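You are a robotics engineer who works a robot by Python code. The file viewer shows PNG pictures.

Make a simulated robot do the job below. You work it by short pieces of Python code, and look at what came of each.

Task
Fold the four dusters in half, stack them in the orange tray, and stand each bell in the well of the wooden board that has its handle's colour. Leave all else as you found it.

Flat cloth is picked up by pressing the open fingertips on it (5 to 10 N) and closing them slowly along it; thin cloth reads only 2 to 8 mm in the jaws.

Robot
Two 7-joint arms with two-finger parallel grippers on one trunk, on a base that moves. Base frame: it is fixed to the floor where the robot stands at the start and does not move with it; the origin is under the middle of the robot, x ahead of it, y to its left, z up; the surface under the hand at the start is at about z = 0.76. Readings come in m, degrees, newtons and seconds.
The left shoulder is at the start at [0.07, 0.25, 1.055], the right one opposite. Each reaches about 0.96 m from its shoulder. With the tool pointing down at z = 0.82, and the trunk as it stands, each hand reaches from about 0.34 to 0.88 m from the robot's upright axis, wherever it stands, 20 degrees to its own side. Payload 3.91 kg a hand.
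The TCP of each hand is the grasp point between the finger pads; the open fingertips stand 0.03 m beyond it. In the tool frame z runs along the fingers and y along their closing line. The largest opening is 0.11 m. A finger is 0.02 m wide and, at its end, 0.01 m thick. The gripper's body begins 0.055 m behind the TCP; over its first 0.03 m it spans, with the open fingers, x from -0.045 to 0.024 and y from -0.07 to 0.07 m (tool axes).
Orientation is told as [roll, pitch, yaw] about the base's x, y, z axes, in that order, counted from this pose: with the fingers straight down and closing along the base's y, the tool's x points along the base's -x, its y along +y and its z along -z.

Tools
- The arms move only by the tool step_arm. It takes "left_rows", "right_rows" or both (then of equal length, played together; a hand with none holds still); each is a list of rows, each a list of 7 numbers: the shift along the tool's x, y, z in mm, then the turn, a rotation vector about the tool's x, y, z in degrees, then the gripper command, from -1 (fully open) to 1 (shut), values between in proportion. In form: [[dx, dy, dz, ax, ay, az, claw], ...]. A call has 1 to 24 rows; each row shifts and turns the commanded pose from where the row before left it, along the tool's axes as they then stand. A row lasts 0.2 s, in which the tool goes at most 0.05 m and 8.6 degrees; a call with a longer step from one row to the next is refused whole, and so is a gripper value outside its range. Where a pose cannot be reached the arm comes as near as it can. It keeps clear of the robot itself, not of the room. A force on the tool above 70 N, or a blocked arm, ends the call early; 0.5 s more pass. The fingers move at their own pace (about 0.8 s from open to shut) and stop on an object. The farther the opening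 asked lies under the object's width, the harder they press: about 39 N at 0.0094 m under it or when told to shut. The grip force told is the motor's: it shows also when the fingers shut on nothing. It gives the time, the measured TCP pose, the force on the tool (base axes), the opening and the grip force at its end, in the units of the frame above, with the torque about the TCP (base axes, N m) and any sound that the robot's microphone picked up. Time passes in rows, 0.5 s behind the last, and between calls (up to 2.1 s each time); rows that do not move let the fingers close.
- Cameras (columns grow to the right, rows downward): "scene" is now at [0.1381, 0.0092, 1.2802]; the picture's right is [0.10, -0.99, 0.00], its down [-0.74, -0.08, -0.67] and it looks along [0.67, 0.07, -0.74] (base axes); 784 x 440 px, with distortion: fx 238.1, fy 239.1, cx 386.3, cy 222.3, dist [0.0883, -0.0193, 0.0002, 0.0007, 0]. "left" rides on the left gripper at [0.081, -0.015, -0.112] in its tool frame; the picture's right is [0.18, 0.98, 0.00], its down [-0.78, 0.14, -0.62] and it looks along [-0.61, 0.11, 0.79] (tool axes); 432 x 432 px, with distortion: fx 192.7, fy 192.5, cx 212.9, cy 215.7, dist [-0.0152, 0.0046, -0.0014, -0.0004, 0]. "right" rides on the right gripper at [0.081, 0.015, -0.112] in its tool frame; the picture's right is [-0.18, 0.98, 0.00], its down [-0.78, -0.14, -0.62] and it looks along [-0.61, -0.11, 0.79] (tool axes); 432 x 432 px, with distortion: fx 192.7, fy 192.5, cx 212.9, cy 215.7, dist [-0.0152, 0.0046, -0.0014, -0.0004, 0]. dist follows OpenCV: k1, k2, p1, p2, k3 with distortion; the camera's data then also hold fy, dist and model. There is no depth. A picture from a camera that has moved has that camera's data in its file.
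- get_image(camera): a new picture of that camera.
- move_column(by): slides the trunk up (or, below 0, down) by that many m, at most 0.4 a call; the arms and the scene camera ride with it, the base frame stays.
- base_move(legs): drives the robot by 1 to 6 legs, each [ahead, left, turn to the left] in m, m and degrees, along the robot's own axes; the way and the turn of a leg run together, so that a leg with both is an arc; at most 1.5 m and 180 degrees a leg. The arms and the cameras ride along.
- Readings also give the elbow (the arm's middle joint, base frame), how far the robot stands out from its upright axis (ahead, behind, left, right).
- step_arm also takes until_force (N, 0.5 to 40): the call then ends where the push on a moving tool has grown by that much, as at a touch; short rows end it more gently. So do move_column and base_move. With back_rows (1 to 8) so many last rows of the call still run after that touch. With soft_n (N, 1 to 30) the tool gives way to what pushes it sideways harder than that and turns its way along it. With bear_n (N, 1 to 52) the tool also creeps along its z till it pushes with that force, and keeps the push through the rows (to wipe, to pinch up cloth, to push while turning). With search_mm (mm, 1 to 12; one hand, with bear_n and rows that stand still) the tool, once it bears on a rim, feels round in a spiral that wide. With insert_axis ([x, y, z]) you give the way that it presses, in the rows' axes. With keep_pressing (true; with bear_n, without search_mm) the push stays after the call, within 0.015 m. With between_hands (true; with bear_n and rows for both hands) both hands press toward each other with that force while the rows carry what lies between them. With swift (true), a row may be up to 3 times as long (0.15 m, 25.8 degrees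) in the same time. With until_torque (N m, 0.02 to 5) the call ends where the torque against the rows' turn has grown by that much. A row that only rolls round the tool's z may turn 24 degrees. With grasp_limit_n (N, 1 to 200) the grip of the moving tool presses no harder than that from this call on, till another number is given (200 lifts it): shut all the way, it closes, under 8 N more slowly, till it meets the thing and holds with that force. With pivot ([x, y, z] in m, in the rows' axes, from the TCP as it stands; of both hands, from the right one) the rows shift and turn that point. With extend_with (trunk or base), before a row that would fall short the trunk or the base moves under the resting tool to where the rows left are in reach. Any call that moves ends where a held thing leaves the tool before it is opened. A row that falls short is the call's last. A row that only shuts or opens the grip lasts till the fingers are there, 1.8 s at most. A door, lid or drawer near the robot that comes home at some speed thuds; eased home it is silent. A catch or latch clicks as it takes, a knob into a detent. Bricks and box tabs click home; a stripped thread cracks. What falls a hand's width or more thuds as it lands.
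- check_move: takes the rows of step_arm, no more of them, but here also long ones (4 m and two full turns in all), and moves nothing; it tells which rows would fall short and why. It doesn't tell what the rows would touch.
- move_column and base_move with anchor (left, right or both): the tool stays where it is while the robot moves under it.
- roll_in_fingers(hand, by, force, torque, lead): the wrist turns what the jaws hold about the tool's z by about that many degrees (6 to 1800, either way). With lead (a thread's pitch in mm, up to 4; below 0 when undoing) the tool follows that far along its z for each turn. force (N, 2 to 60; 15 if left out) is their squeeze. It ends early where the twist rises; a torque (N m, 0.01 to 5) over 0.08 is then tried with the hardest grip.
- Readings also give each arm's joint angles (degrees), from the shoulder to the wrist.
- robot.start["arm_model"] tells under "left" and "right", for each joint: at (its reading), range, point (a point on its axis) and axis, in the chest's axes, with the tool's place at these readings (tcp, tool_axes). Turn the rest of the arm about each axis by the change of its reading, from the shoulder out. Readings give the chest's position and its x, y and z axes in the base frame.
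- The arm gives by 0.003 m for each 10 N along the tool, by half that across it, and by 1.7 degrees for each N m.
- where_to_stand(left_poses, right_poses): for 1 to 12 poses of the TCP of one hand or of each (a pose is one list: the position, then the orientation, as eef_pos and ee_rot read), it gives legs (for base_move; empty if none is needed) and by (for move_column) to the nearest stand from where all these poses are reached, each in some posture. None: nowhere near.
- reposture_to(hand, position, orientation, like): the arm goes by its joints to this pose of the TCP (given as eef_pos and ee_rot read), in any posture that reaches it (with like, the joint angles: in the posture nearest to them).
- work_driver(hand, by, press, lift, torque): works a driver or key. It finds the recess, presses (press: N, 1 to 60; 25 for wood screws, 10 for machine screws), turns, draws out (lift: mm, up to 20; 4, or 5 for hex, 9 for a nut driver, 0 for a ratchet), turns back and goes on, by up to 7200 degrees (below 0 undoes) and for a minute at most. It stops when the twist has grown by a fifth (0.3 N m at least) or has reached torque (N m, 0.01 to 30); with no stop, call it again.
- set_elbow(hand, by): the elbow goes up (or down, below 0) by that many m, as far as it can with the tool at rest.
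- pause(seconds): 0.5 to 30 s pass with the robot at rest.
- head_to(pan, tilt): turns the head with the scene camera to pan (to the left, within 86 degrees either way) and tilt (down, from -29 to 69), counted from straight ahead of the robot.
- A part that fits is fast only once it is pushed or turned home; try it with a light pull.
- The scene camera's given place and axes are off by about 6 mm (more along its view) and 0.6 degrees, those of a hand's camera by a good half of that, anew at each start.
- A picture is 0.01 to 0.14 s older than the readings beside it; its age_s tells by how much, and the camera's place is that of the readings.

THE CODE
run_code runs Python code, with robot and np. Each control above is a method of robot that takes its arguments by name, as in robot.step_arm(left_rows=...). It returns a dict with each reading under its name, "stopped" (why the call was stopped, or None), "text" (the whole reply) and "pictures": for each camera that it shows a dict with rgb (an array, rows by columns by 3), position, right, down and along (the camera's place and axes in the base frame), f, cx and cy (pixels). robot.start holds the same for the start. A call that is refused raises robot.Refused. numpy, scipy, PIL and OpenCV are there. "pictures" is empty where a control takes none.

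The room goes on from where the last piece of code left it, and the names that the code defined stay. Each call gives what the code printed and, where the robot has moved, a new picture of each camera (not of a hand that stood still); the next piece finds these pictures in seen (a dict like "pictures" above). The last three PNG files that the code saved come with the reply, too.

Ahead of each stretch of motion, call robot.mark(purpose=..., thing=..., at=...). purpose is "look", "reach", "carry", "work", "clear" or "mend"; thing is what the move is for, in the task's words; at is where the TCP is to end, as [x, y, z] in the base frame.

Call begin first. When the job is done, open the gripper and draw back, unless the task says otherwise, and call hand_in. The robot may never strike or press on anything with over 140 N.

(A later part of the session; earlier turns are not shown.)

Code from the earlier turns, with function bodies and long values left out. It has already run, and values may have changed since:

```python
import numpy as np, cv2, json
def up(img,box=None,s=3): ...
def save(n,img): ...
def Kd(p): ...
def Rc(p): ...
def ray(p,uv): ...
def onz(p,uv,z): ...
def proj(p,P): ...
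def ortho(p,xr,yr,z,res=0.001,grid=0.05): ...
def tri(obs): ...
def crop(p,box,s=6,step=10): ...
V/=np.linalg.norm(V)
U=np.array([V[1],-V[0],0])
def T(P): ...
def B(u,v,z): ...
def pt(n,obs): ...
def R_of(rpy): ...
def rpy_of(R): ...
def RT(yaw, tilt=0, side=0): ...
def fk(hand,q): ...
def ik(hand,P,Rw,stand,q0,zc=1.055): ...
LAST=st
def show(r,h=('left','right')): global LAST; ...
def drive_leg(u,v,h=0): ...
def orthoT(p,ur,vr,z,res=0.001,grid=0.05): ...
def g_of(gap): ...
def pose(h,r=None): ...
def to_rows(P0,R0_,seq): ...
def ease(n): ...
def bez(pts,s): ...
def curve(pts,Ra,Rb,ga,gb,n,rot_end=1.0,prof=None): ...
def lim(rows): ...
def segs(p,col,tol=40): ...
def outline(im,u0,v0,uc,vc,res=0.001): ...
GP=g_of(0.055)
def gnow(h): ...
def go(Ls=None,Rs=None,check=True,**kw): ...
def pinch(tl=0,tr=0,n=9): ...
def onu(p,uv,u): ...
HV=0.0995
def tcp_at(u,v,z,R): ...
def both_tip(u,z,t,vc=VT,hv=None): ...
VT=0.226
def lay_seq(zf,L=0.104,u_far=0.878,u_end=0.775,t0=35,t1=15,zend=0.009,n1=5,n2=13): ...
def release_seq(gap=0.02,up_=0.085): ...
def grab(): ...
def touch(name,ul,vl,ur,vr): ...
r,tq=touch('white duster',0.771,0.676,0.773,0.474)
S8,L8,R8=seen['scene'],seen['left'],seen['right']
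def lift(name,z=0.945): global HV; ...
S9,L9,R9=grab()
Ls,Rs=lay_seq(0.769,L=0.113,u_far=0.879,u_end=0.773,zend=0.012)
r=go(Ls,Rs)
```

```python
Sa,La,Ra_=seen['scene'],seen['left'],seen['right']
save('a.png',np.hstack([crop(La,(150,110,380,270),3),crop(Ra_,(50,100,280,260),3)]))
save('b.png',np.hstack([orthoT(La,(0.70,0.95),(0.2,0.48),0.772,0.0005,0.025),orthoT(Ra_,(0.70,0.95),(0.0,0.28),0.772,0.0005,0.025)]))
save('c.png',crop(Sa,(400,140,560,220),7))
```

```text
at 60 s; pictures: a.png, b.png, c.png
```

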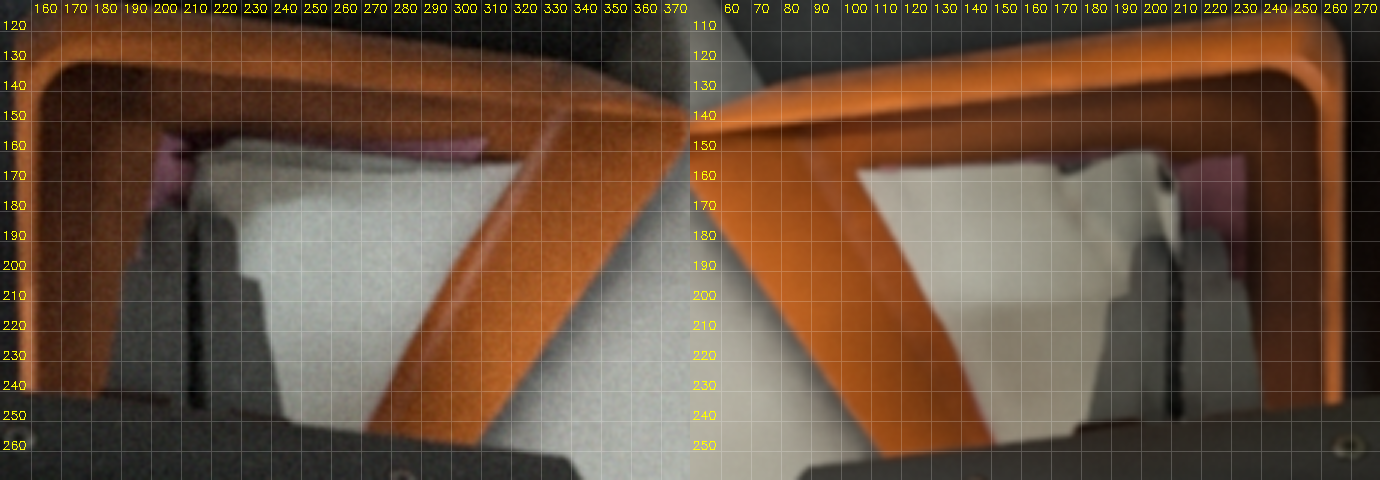

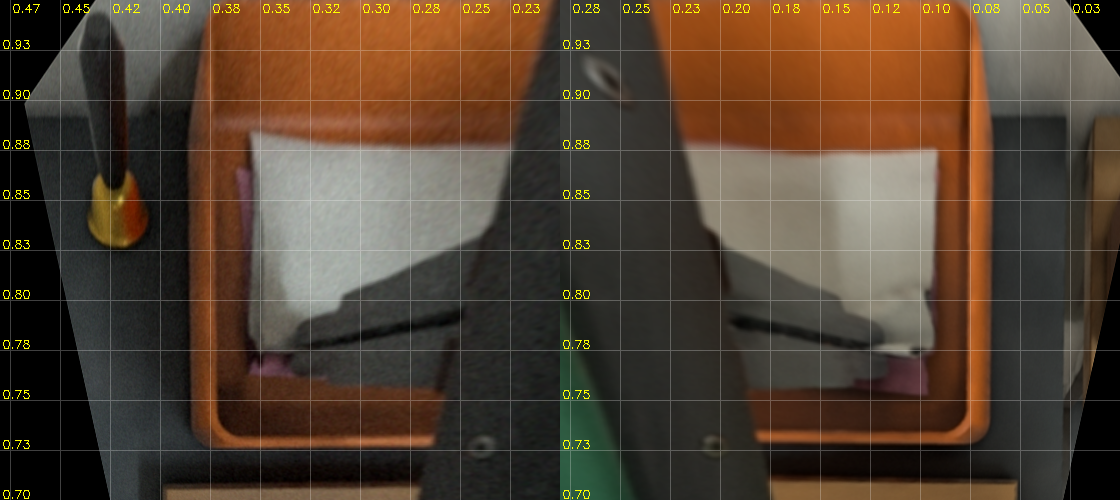

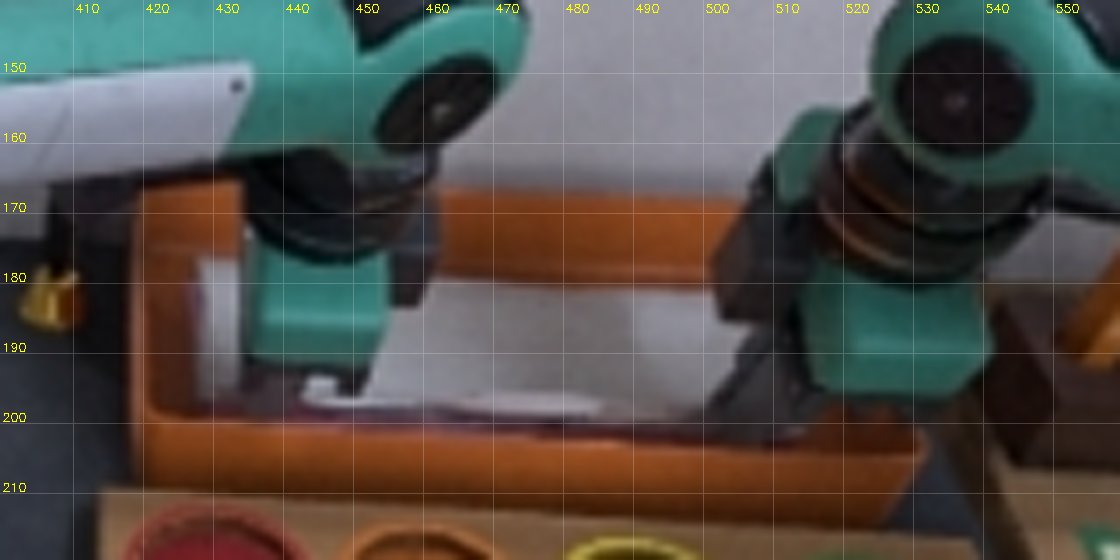

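```python
Ls,Rs=release_seq()
robot.mark(purpose='clear',thing='white duster',at=Ls[-1][0].tolist())
r=go(Ls,Rs)
Sb,Lb,Rb_=grab()
save('a.png',np.hstack([orthoT(Lb,(0.70,0.95),(0.15,0.45),0.775,0.0005,0.025),orthoT(Rb_,(0.70,0.95),(0.0,0.30),0.775,0.0005,0.025)]))
save('b.png',up(Sb['rgb'],(400,130,560,230),7))
save('c.png',np.hstack([crop(Lb,(165,100,300,260),5),crop(Rb_,(125,100,260,260),5)]))
```

```text
{'left_rows': (9, (np.float64(23.8), np.float64(0.0))), 'right_rows': (9, (np.float64(23.8), np.float64(0.0)))}
t 62.2 stopped None
  left T [0.7424 0.3283 0.8958] rot [14.7, 0.5, -111.8] F [-0.2, 0.0, -0.3] gap 0.0201 gf 0.1 q [95.4, 1.8, -93.9, 69.7, 82.2, -83.1, -21.4]
  right T [0.7428 0.1241 0.8964] rot [-14.9, 0.0, 68.5] F [-0.2, 0.4, -0.7] gap 0.0201 gf 0.1 q [91.8, 48.7, -88.3, 92.6, 80.7, -82.1, -45.8]
at 62 s; pictures: scene, right, left, a.png, b.png, c.png
```

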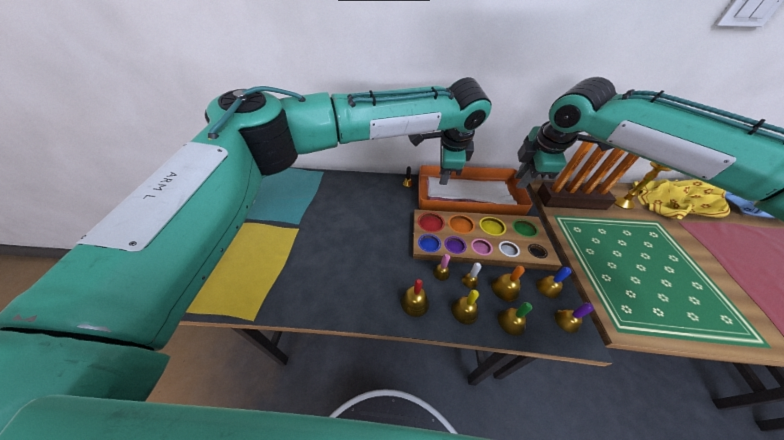

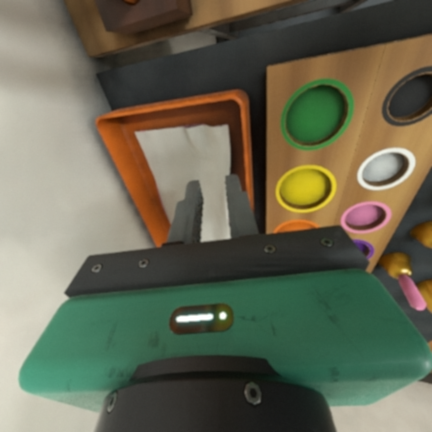

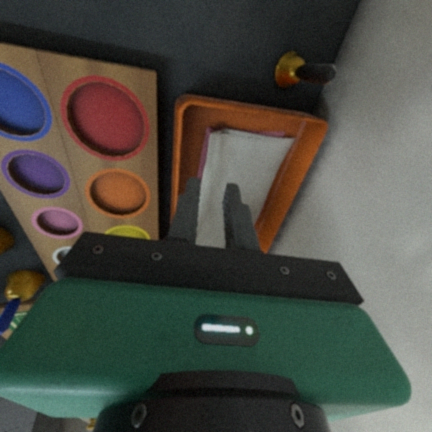

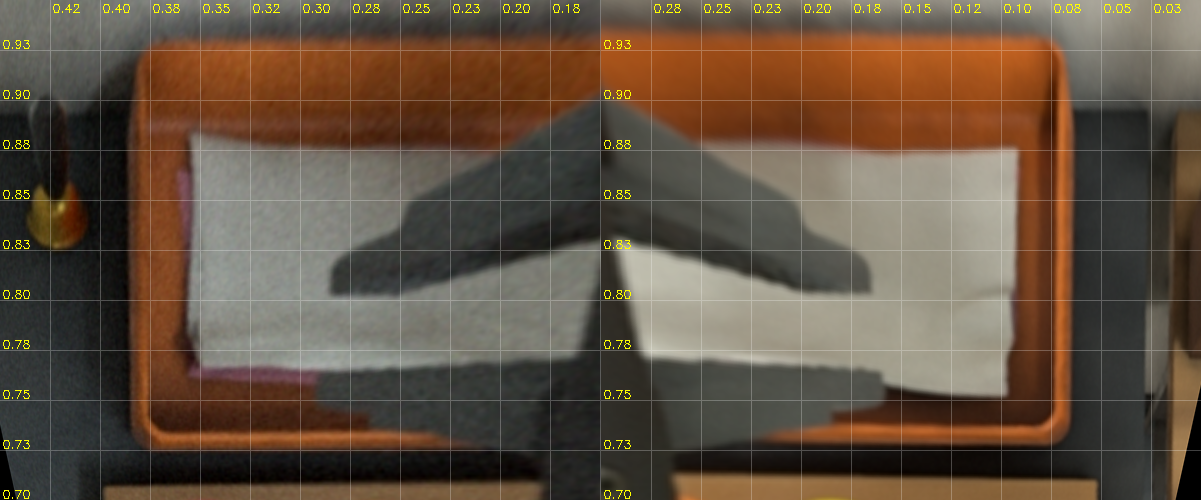

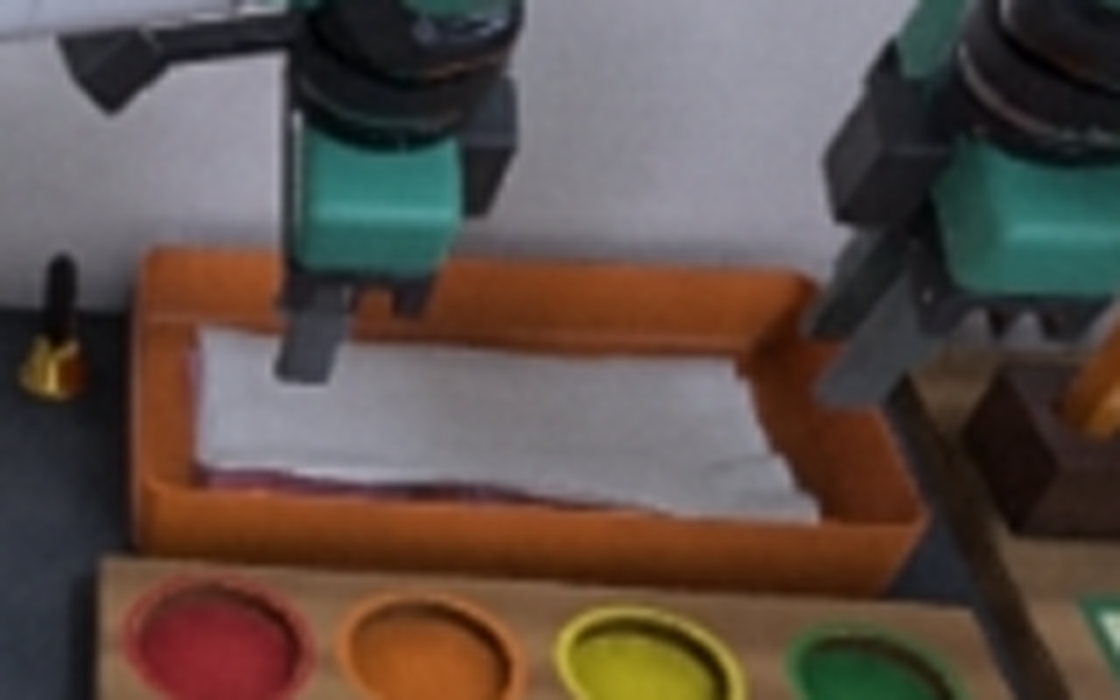

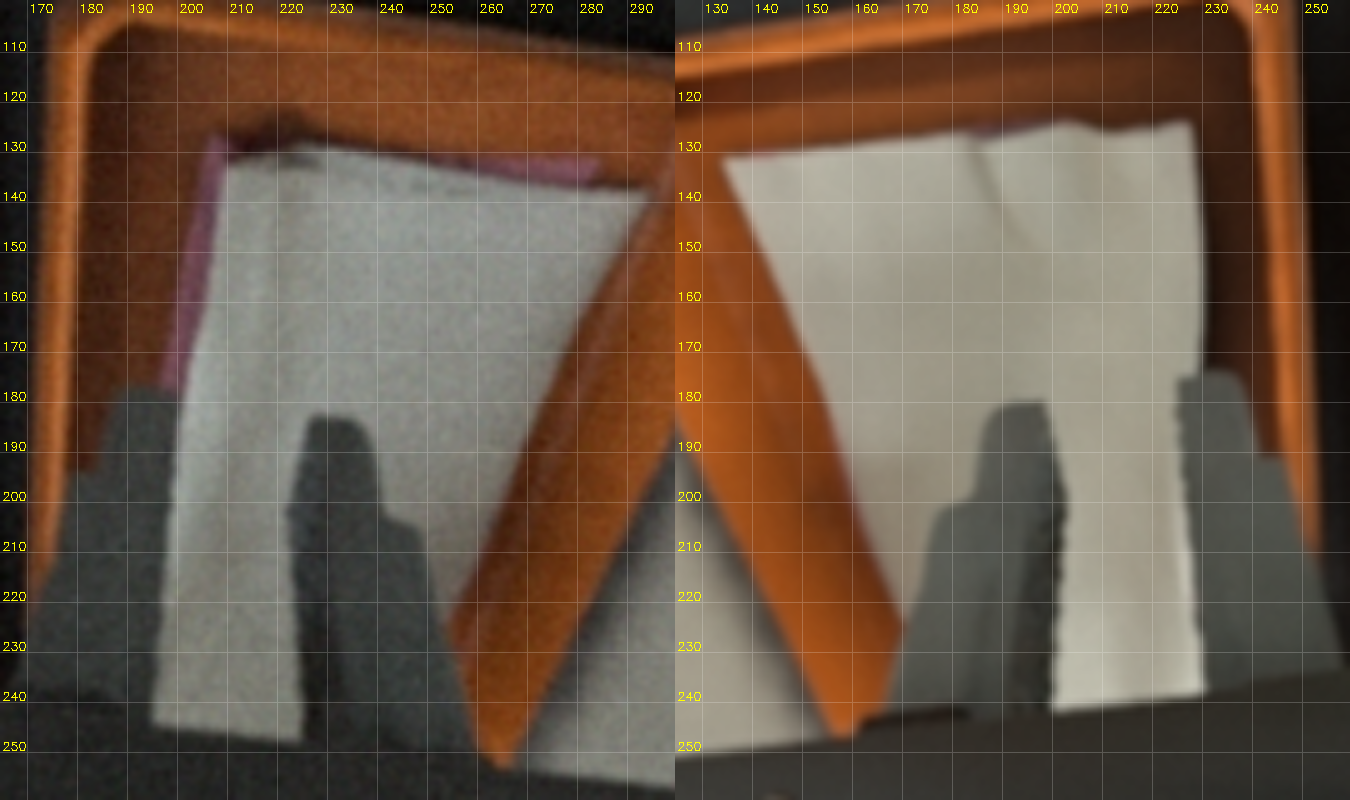

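```python
robot.mark(purpose='reach',thing='yellow duster',at=B(0.50,0.946,0.79).tolist())
r=robot.base_move(legs=[drive_leg(0.06,0.69)]); show(r)
def hover(ul,vl,ur,vr,n=12):
    Pl,Rl=pose('left');Pr,Rr=pose('right')
    tl=B(ul,vl,0.865); tr=B(ur,vr,0.865); g0=g_of(0.02)
    d=(tl-Pl); d[2]=0
    Ls=curve([Pl,Pl+0.25*d+[0,0,0.015],tl-0.12*d+[0,0,0.05],tl],Rl,RT(-90),g0,GP,n)
    Rs=curve([Pr,Pr+0.25*d+[0,0,0.015],tr-0.12*d+[0,0,0.05],tr],Rr,RT(90),g0,GP,n)
    return go(Ls,Rs)
if r['stopped'] is None:
    r=hover(0.501,0.946,0.499,0.744)
Sc,Lc,Rc_=grab()
save('a.png',np.hstack([orthoT(Lc,(0.33,0.68),(0.80,1.10),0.76,0.0005,0.025),orthoT(Rc_,(0.33,0.68),(0.60,0.90),0.76,0.0005,0.025)]))
```

```text
t 64.5 stopped None
  left T [0.7439 0.6006 0.8958] rot [14.7, 0.5, -111.4] F [-0.1, 0.0, -0.2] gap 0.0201 gf 0.0 q [95.4, 1.8, -93.9, 69.7, 82.2, -83.1, -21.4]
  right T [0.7456 0.3963 0.8962] rot [-14.9, 0.0, 68.9] F [-0.1, -0.2, -0.5] gap 0.0201 gf 0.0 q [91.7, 48.7, -88.3, 92.7, 80.7, -82.0, -45.8]
{'left_rows': (12, (np.float64(40.0), np.float64(1.4))), 'right_rows': (12, (np.float64(40.3), np.float64(1.4)))}
t 68.1 stopped None
  left T [0.502  0.9457 0.8641] rot [0.0, -0.1, -111.6] F [-0.1, 0.1, -0.2] gap 0.0551 gf 0.0 q [93.6, 61.0, -93.8, 129.4, 90.8, -88.3, -22.0]
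  right T [0.4992 0.7436 0.8634] rot [0.0, 0.3, 68.5] F [0.1, 0.2, 0.3] gap 0.0551 gf 0.1 q [89.8, 12.5, -89.7, 110.5, 89.8, -90.6, 8.1]
at 68 s; pictures: scene, right, left, a.png
```

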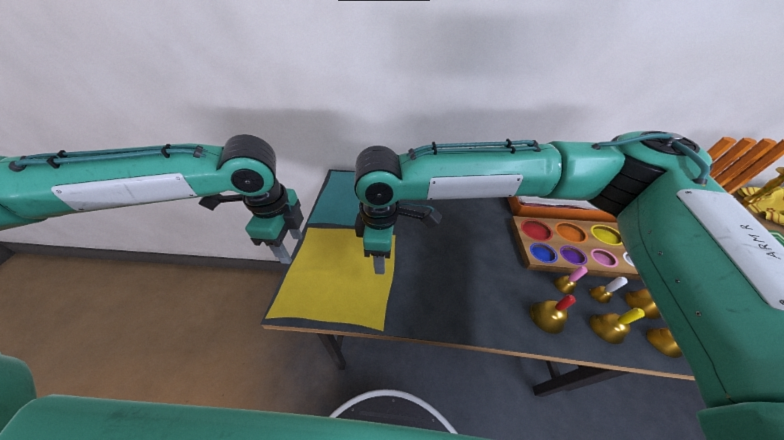

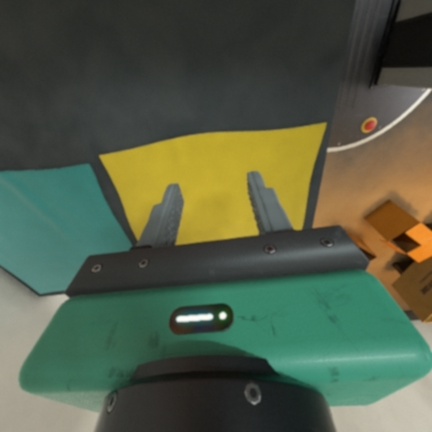

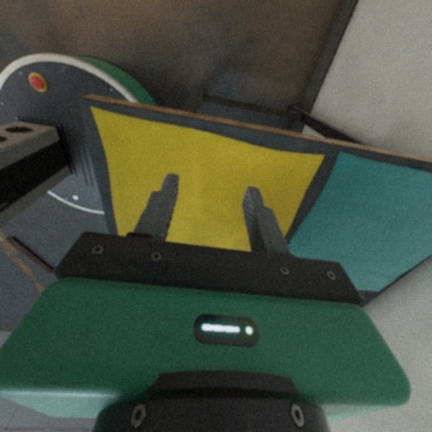

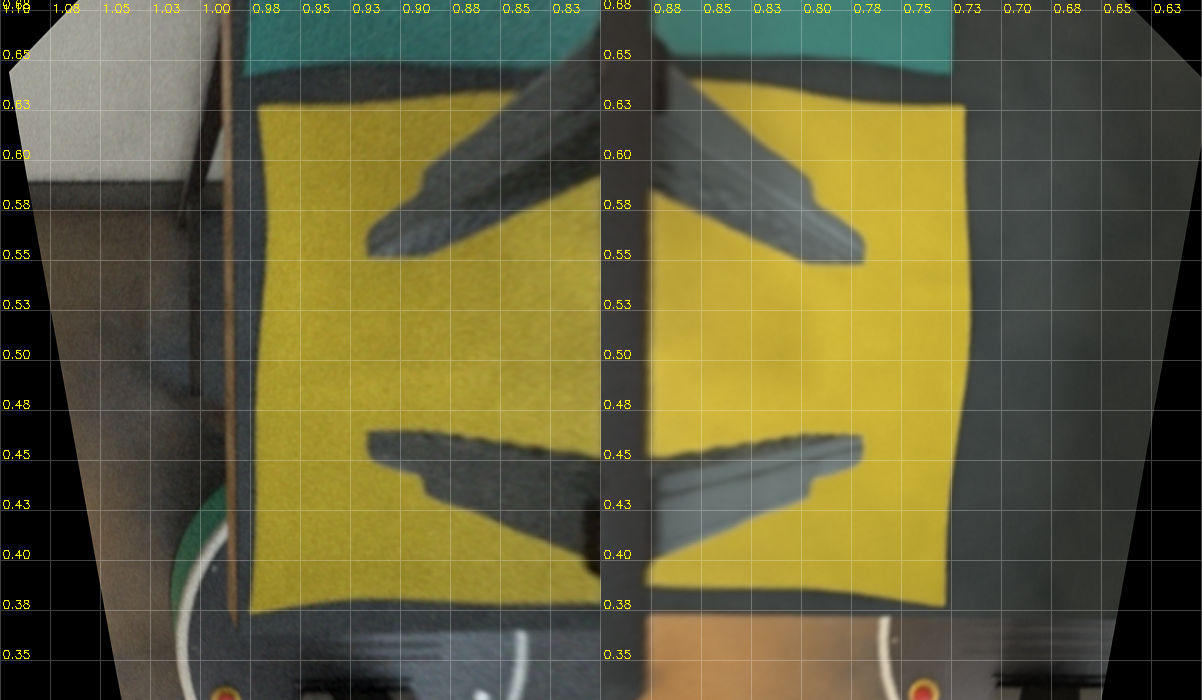

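```python
def pick(name,ul,vl,ur,vr):
    r,tq=touch(name,ul,vl,ur,vr)
    if min(r['left_ft_force'][2],r['right_ft_force'][2])<4 or r['stopped']: return None
    robot.mark(purpose='work',thing=name,at=LAST['left_eef_pos'])
    r=pinch(*[float(np.clip(-2*t,-0.4,0.4)) for t in tq],n=7)
    global PINCHPICS
    PINCHPICS=grab()
    if min(r['left_finger_gap'],r['right_finger_gap'])<0.0015 or r['stopped']: return None
    return lift(name)
r=pick('yellow duster',0.504,0.945,0.505,0.744)
save('a.png',np.hstack([PINCHPICS[1]['rgb'],PINCHPICS[2]['rgb']]))
```

```text
{'left_rows': (4, (np.float64(22.0), np.float64(0.0))), 'right_rows': (4, (np.float64(21.9), np.float64(0.1)))}
t 69.4 stopped None
  left T [0.5033 0.945  0.7964] rot [0.0, -0.1, -111.6] F [-0.3, -0.2, 0.2] gap 0.0551 gf 0.1 q [87.3, 60.1, -98.7, 128.1, 81.9, -82.1, -21.6]
  right T [0.5047 0.7437 0.7972] rot [-0.4, -0.1, 68.5] F [-0.2, 0.1, -0.1] gap 0.0551 gf 0.0 q [84.4, 12.6, -94.5, 109.2, 82.3, -86.3, 7.2]
t 70.6 stopped None
  left T [0.5034 0.9449 0.7911] rot [0.1, 0.1, -111.6] F [0.0, 1.3, 8.6] gap 0.0551 gf 0.1 q [86.6, 59.9, -98.9, 127.8, 81.0, -81.7, -21.6]
  right T [0.5043 0.7438 0.7902] rot [-0.4, -0.1, 68.5] F [0.5, -1.0, 7.6] gap 0.0551 gf 0.0 q [83.7, 12.6, -95.0, 108.9, 81.5, -85.8, 7.1]
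torque V [0.0031696425303509544, 0.04087844778282439]
t 78.7 stopped None
  left T [0.5029 0.9448 0.7912] rot [0.1, -0.2, -111.4] F [-2.6, -0.9, 4.9] gap 0.0023 gf 38.9 q [86.3, 60.1, -98.6, 127.8, 81.1, -81.6, -21.6]
  right T [0.5044 0.7443 0.7902] rot [-0.2, -0.1, 68.6] F [-1.7, -0.1, 7.7] gap 0.0084 gf 5.3 q [83.6, 12.4, -94.9, 108.6, 81.7, -86.0, 6.8]
HV 0.10027081431963257
{'left_rows': (11, (np.float64(21.5), np.float64(0.0))), 'right_rows': (11, (np.float64(21.7), np.float64(0.0)))}
t 81.4 stopped None
  left T [0.5035 0.9448 0.9429] rot [0.1, 0.1, -111.9] F [-0.5, -0.9, 0.1] gap 0.0023 gf 39.0 q [101.3, 60.0, -88.5, 127.7, 101.0, -95.5, -22.2]
  right T [0.5046 0.7435 0.9421] rot [-0.1, -0.1, 68.5] F [0.3, 0.7, -0.2] gap 0.0023 gf 25.3 q [95.6, 12.5, -83.1, 108.7, 97.4, -95.7, 7.1]
at 82 s; pictures: scene, right, left, a.png
```

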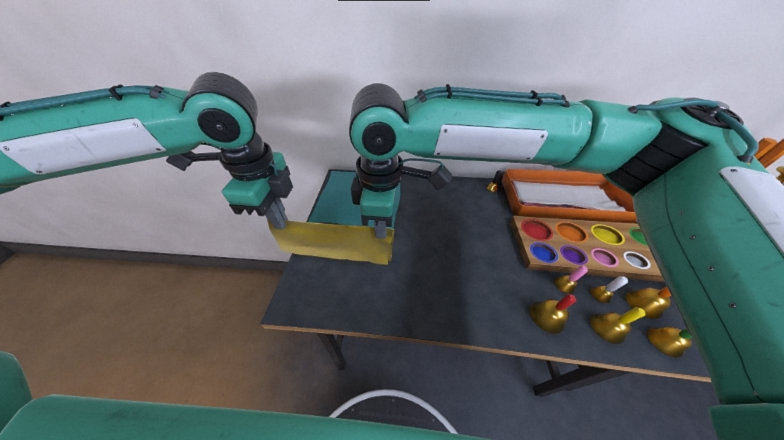

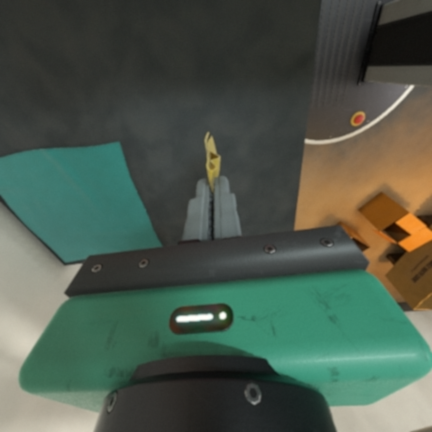

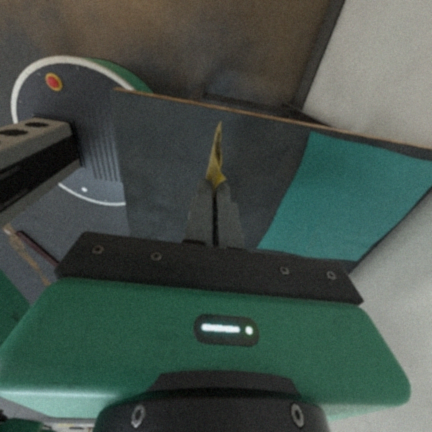

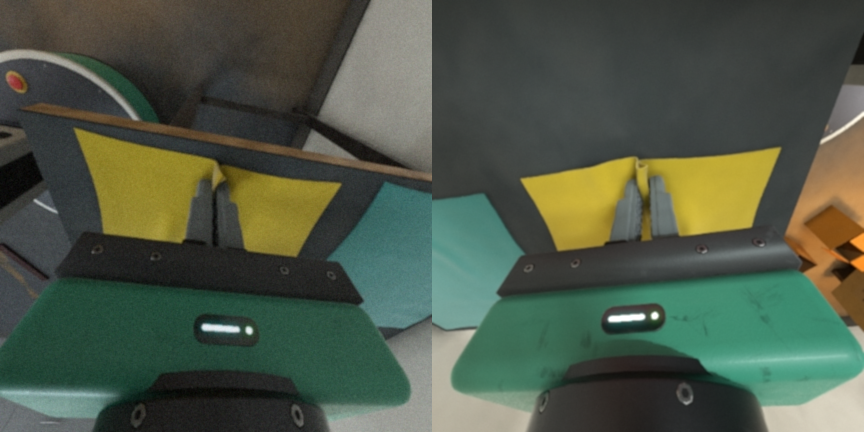

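```python
robot.mark(purpose='carry',thing='yellow duster',at=both_tip(0.773,0.786,15,VT)[0][0].tolist())
r=robot.base_move(legs=[drive_leg(0.06,0.425)]); show(r)
if r['stopped'] is None and min(r['left_finger_gap'],r['right_finger_gap'])>0.0015:
    Pl,Rl=pose('left');Pr,Rr=pose('right')
    (a,Ra),(b,Rb)=both_tip(0.866,0.935,35,VT)
    c1=B(0.16,0,0.075); c2=B(-0.07,0.08,0.075)
    r=go(curve([Pl,Pl+c1,a+c2,a],Rl,Ra,1,1,17),curve([Pr,Pr+c1,b+c2,b],Rr,Rb,1,1,17))
Sd,Ld,Rd=grab()
save('a.png',np.hstack([orthoT(Ld,(0.70,0.95),(0.2,0.48),0.81,0.0005,0.025),orthoT(Rd,(0.70,0.95),(0.0,0.28),0.81,0.0005,0.025)]))
save('b.png',crop(Sd,(400,110,560,220),7))
```

```text
t 84.4 stopped None
  left T [0.5024 0.676  0.9428] rot [0.1, 0.4, -112.1] F [-0.8, -1.4, 0.2] gap 0.0023 gf 39.0 q [101.2, 60.0, -88.6, 127.7, 100.9, -95.5, -22.2]
  right T [0.5024 0.475  0.9416] rot [-0.1, -0.4, 68.2] F [0.3, 0.5, -0.1] gap 0.0023 gf 25.4 q [95.5, 12.4, -83.2, 108.6, 97.4, -95.6, 7.1]
{'left_rows': (17, (np.float64(33.5), np.float64(2.2))), 'right_rows': (17, (np.float64(33.5), np.float64(2.2)))}
t 89.4 stopped None
  left T [0.8482 0.3284 0.96  ] rot [34.9, 0.1, -111.7] F [0.2, -0.2, -0.1] gap 0.0023 gf 39.0 q [98.5, -2.9, -94.2, 55.9, 68.7, -73.3, -27.2]
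  right T [0.848  0.1281 0.9602] rot [-35.0, 0.3, 68.3] F [0.2, -0.3, -0.8] gap 0.0023 gf 25.8 q [93.0, 43.0, -84.7, 81.6, 68.2, -70.4, -48.8]
at 90 s; pictures: scene, right, left, a.png, b.png
```

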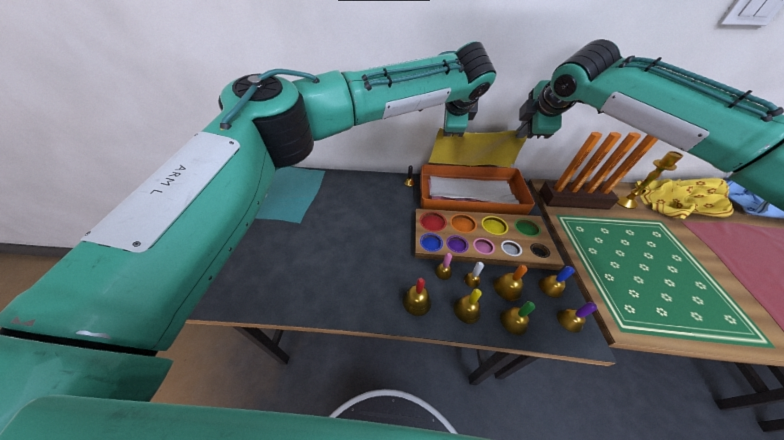

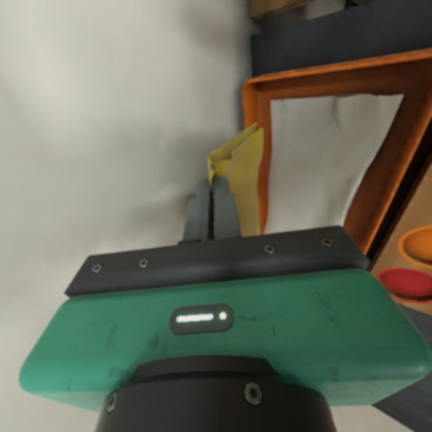

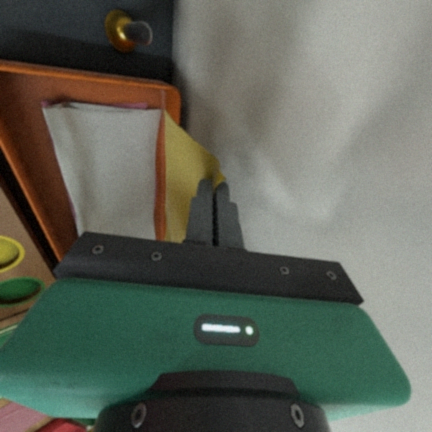

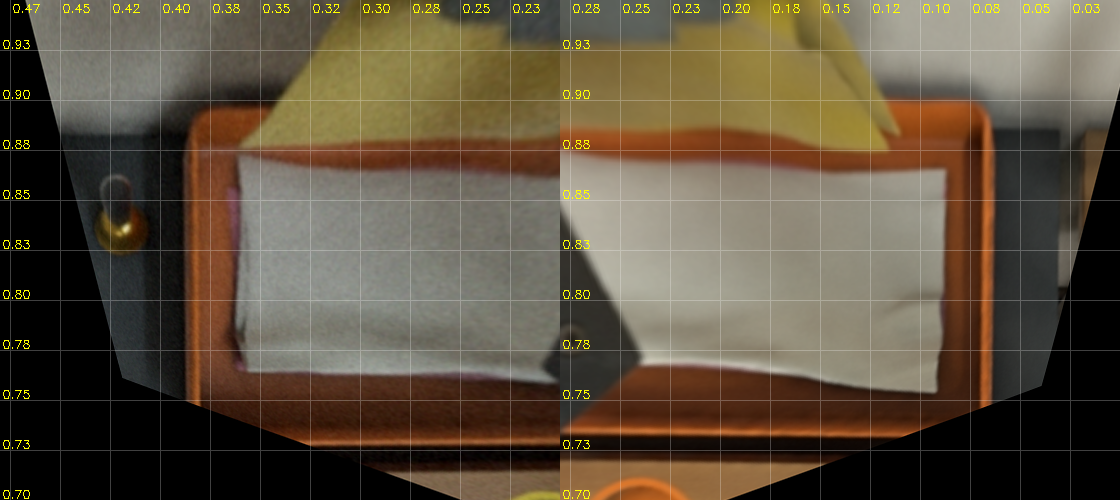

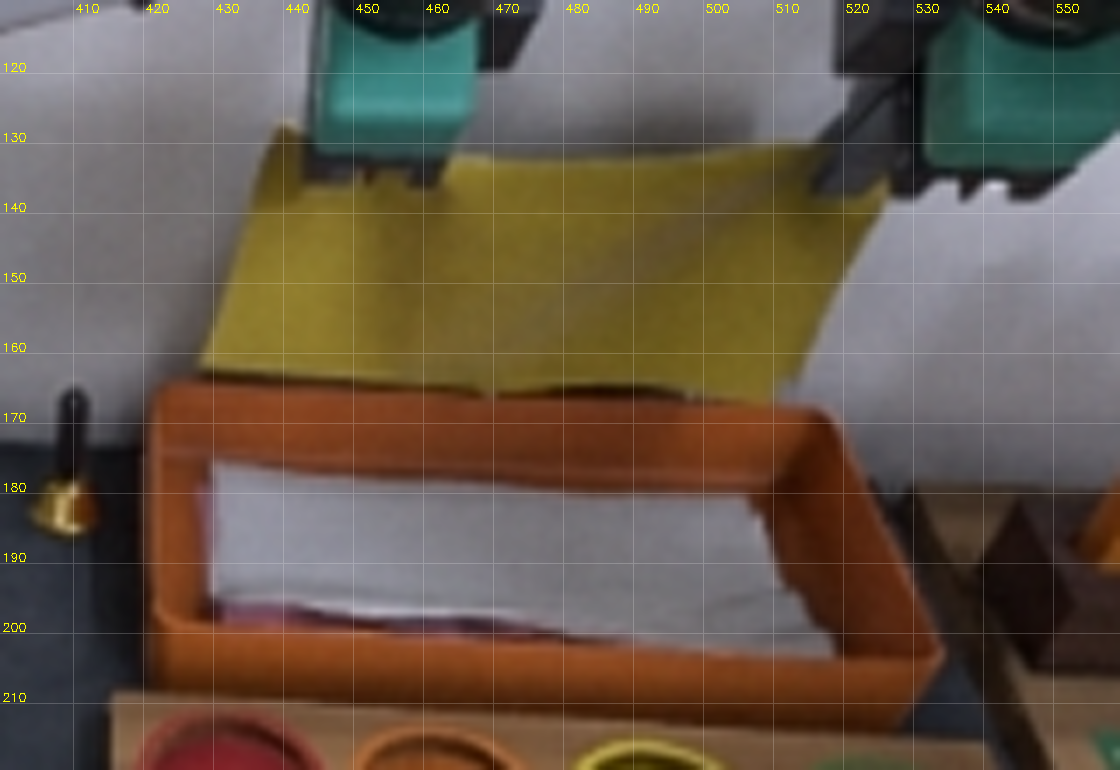

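```python
pt('left corner',[(Ld,(163,109)),(Sd,(428,162))])
pt('right corner',[(Rd,(263,128)),(Sd,(510,168))])
VT=0.219
Ls,Rs=lay_seq(0.774,L=0.104,u_far=0.877,u_end=0.773,zend=0.013)
robot.mark(purpose='carry',thing='yellow duster',at=Ls[-1][0].tolist())
r=go(Ls,Rs)
Sa,La,Ra_=grab()
save('a.png',np.hstack([crop(La,(150,110,380,270),3),crop(Ra_,(50,100,280,260),3)]))
save('b.png',np.hstack([orthoT(La,(0.70,0.95),(0.2,0.48),0.778,0.0005,0.025),orthoT(Ra_,(0.70,0.95),(0.0,0.28),0.778,0.0005,0.025)]))
```

```text
left corner [0.8636 0.3668 0.836 ] [array([-0. , -0.2]), array([ 0.1, -0. ])]
right corner [0.869  0.1134 0.8232] [array([-0.2,  0.2]), array([0.1, 0.1])]
{'left_rows': (18, (np.float64(13.5), np.float64(1.6))), 'right_rows': (18, (np.float64(13.5), np.float64(1.6)))}
t 94.3 stopped None
  left T [0.7653 0.3186 0.8154] rot [15.0, 0.0, -111.4] F [0.0, -0.2, 0.2] gap 0.0023 gf 38.6 q [87.7, -2.2, -94.8, 61.0, 76.4, -78.1, -24.4]
  right T [0.7654 0.1189 0.8168] rot [-15.0, -0.3, 68.5] F [0.2, 0.0, -0.3] gap 0.0023 gf 25.0 q [84.4, 46.8, -88.9, 86.8, 76.4, -75.1, -48.5]
at 94 s; pictures: scene, right, left, a.png, b.png
```

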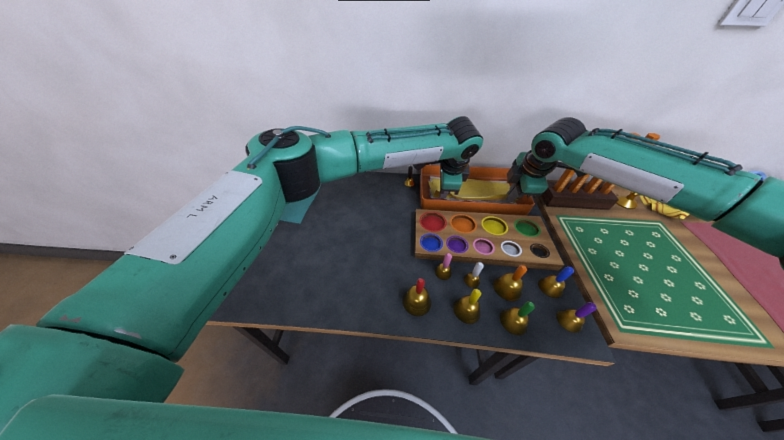

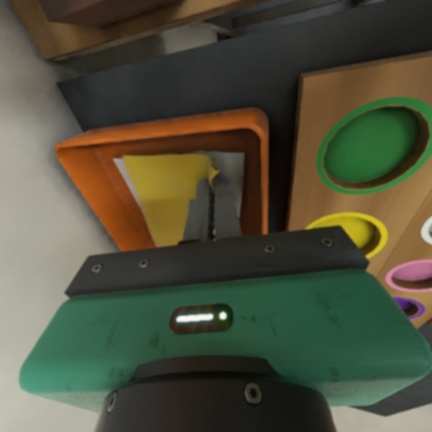

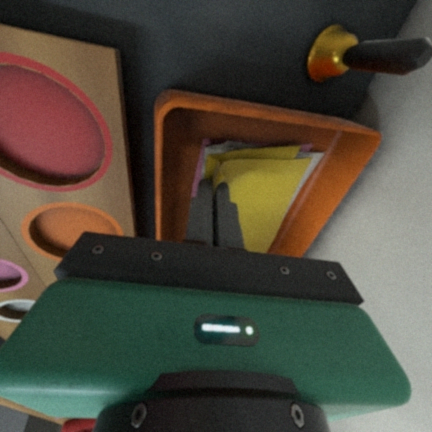

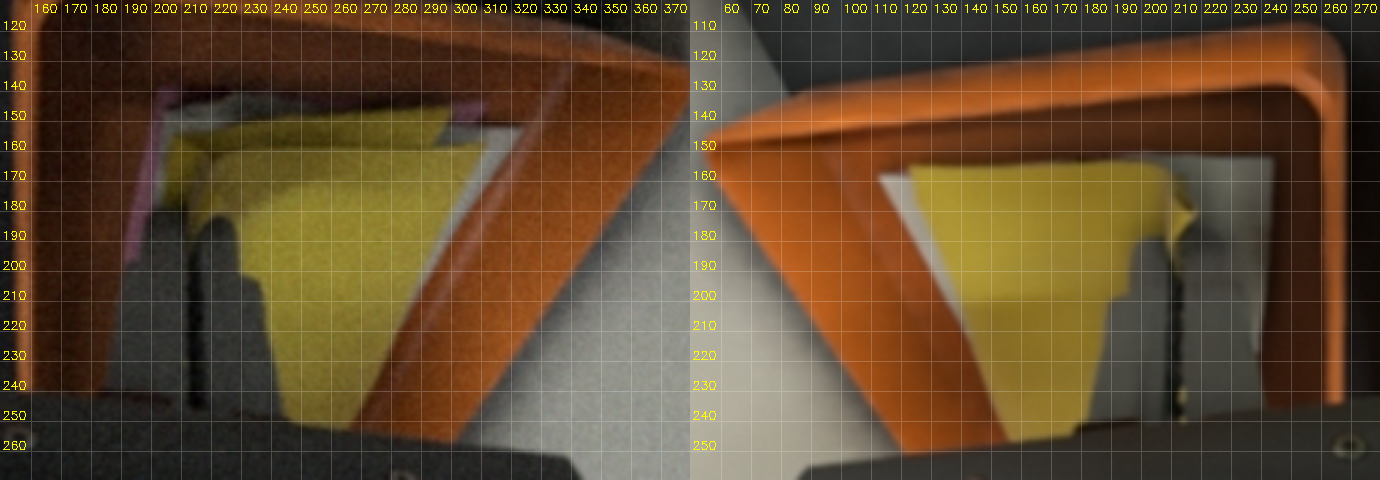

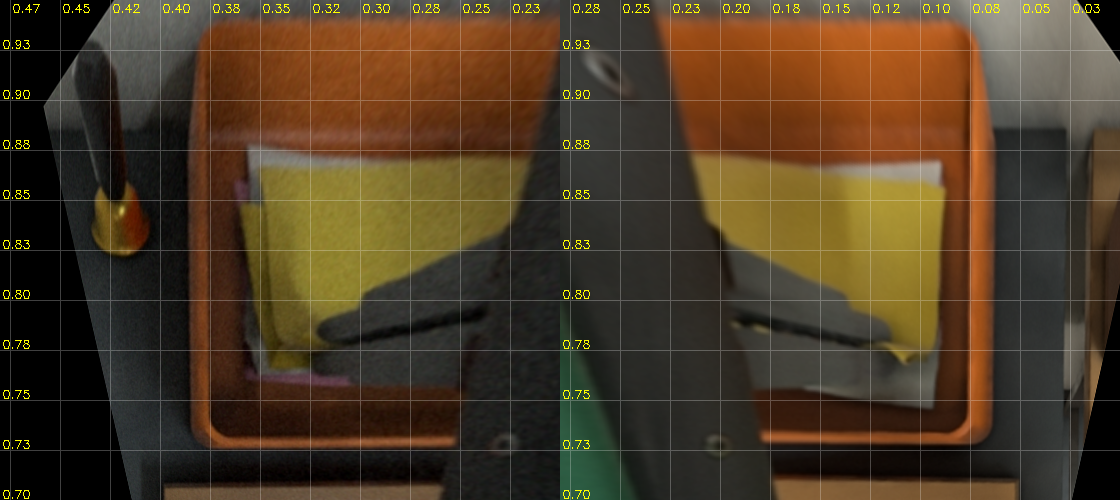

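```python
def release_seq2(dl=0,dr=0,gap=0.019,up_=0.085):
    out=[]
    for h,d in (('left',dl),('right',dr)):
        P,R=pose(h); z=R[:,2]; g=g_of(gap); s=[]
        if dl or dr:
            s=[(P-0.5*d*U,R,1),(P-d*U,R,1),(P-d*U,R,1)]; P=P-d*U
        P1=P-0.004*z
        s+=[(P-0.002*z,R,g),(P1,R,g),(P1,R,g),(P1-0.003*z,R,g)]
        s+=curve([P1-0.003*z,P1-up_*z],R,R,g,g,5,prof=np.array([0.08,0.26,0.53,0.82,1]))
        out.append(s)
    return out
Ls,Rs=release_seq2(0.008,0.002)
robot.mark(purpose='clear',thing='yellow duster',at=Ls[-1][0].tolist())
r=go(Ls,Rs)
Sb,Lb,Rb_=grab()
save('a.png',np.hstack([orthoT(Lb,(0.70,0.95),(0.15,0.45),0.78,0.0005,0.025),orthoT(Rb_,(0.70,0.95),(0.0,0.30),0.78,0.0005,0.025)]))
save('b.png',up(Sb['rgb'],(400,130,560,230),7))
save('c.png',np.hstack([crop(Lb,(165,100,300,260),5),crop(Rb_,(125,100,260,260),5)]))
```

```text
{'left_rows': (12, (np.float64(23.8), np.float64(0.0))), 'right_rows': (12, (np.float64(23.8), np.float64(0.0)))}
t 97.2 stopped None
  left T [0.7336 0.3186 0.9025] rot [15.0, 0.0, -111.4] F [0.0, -0.2, -0.1] gap 0.0194 gf 0.1 q [94.5, 0.4, -91.2, 69.4, 80.3, -85.1, -20.3]
  right T [0.74   0.1183 0.9023] rot [-15.0, -0.5, 68.5] F [0.1, -0.3, -0.6] gap 0.0194 gf 0.0 q [91.0, 49.9, -86.0, 92.7, 80.8, -83.3, -47.0]
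at 97 s; pictures: scene, right, left, a.png, b.png, c.png
```

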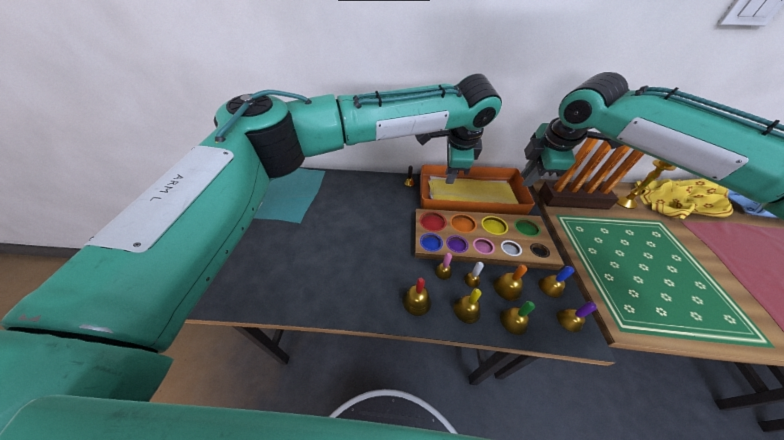

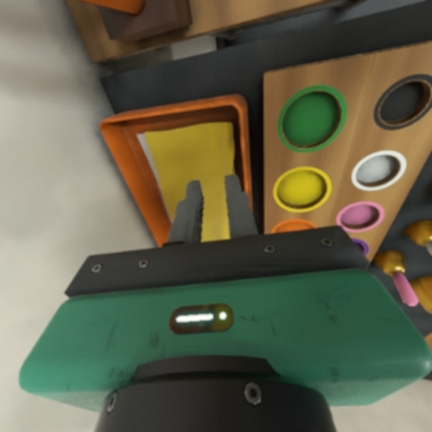

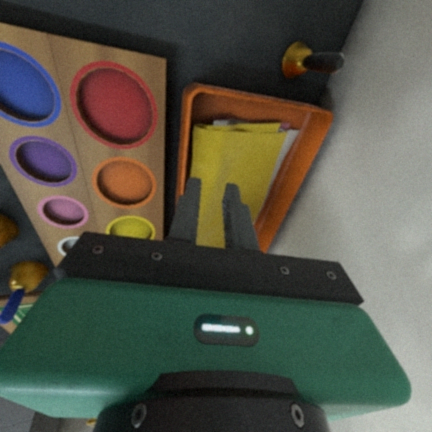

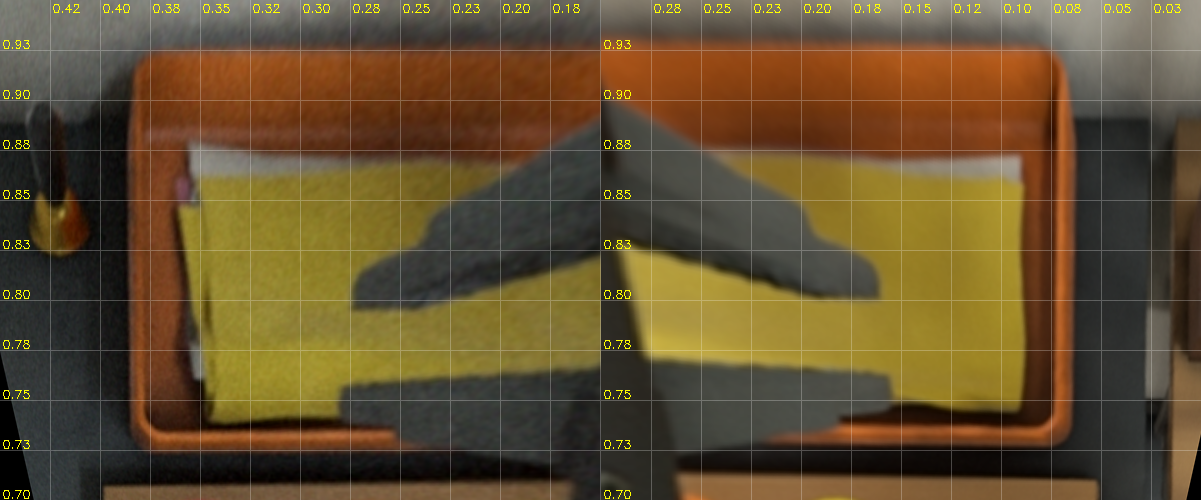

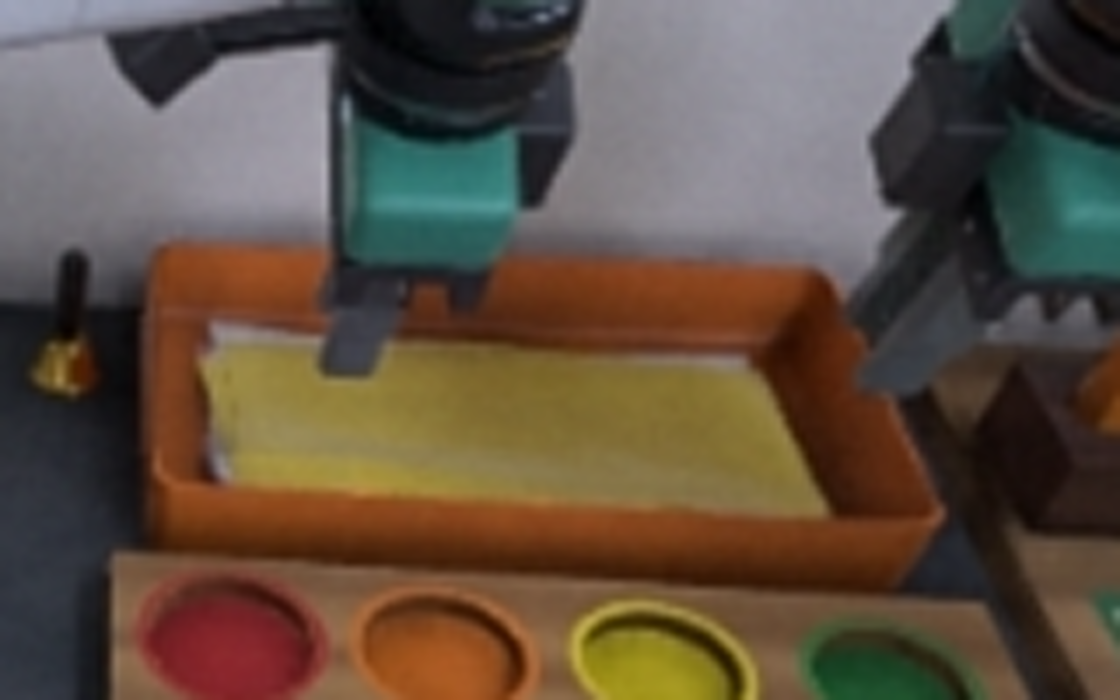

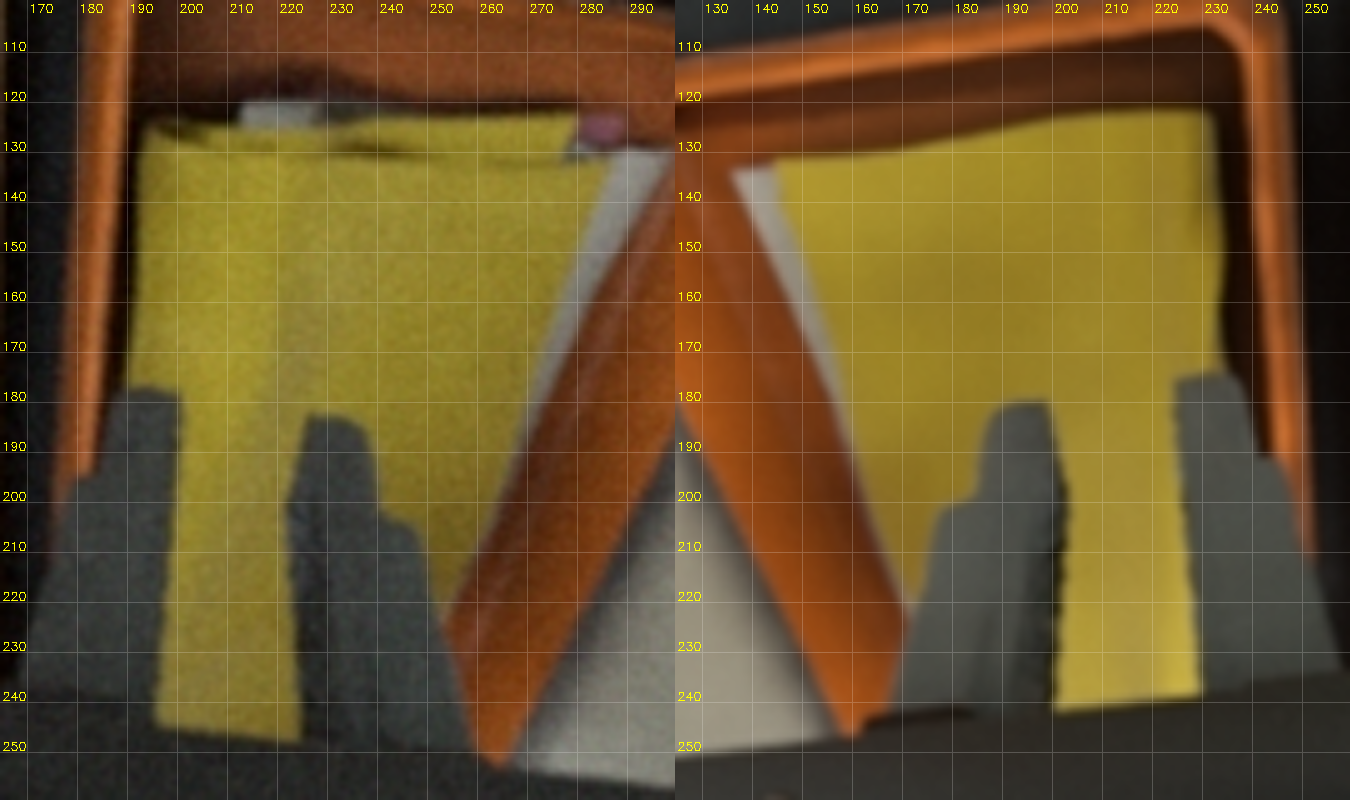

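```python
robot.mark(purpose='reach',thing='teal duster',at=B(0.771,0.947,0.79).tolist())
r=robot.base_move(legs=[drive_leg(0.06,0.69)]); show(r)
if r['stopped'] is None:
    r=hover(0.771,0.947,0.772,0.745,n=10)
Sc,Lc,Rc_=grab()
save('a.png',np.hstack([orthoT(Lc,(0.60,0.95),(0.80,1.10),0.76,0.0005,0.025),orthoT(Rc_,(0.60,0.95),(0.60,0.90),0.76,0.0005,0.025)]))
```

```text
t 99.2 stopped None
  left T [0.7325 0.5807 0.9016] rot [15.0, 0.1, -111.5] F [-0.2, -0.3, 0.0] gap 0.0194 gf 0.0 q [94.5, 0.3, -91.2, 69.3, 80.3, -85.1, -20.3]
  right T [0.7385 0.3803 0.902 ] rot [-14.9, -0.4, 68.3] F [0.0, -0.3, -0.8] gap 0.0194 gf 0.1 q [91.0, 49.8, -86.1, 92.6, 80.7, -83.4, -47.0]
{'left_rows': (10, (np.float64(43.1), np.float64(1.7))), 'right_rows': (10, (np.float64(42.9), np.float64(1.7)))}
t 102.4 stopped None
  left T [0.7711 0.9486 0.8646] rot [0.0, -0.2, -111.8] F [0.0, 0.1, 0.2] gap 0.0536 gf 0.1 q [90.4, 36.4, -89.7, 74.6, 90.1, -90.4, -51.9]
  right T [0.772  0.7481 0.8644] rot [-0.2, 0.4, 68.6] F [-0.1, 0.1, 0.0] gap 0.0536 gf 0.1 q [89.2, -0.8, -87.1, 52.3, 87.0, -91.8, -37.2]
at 102 s; pictures: scene, right, left, a.png
```

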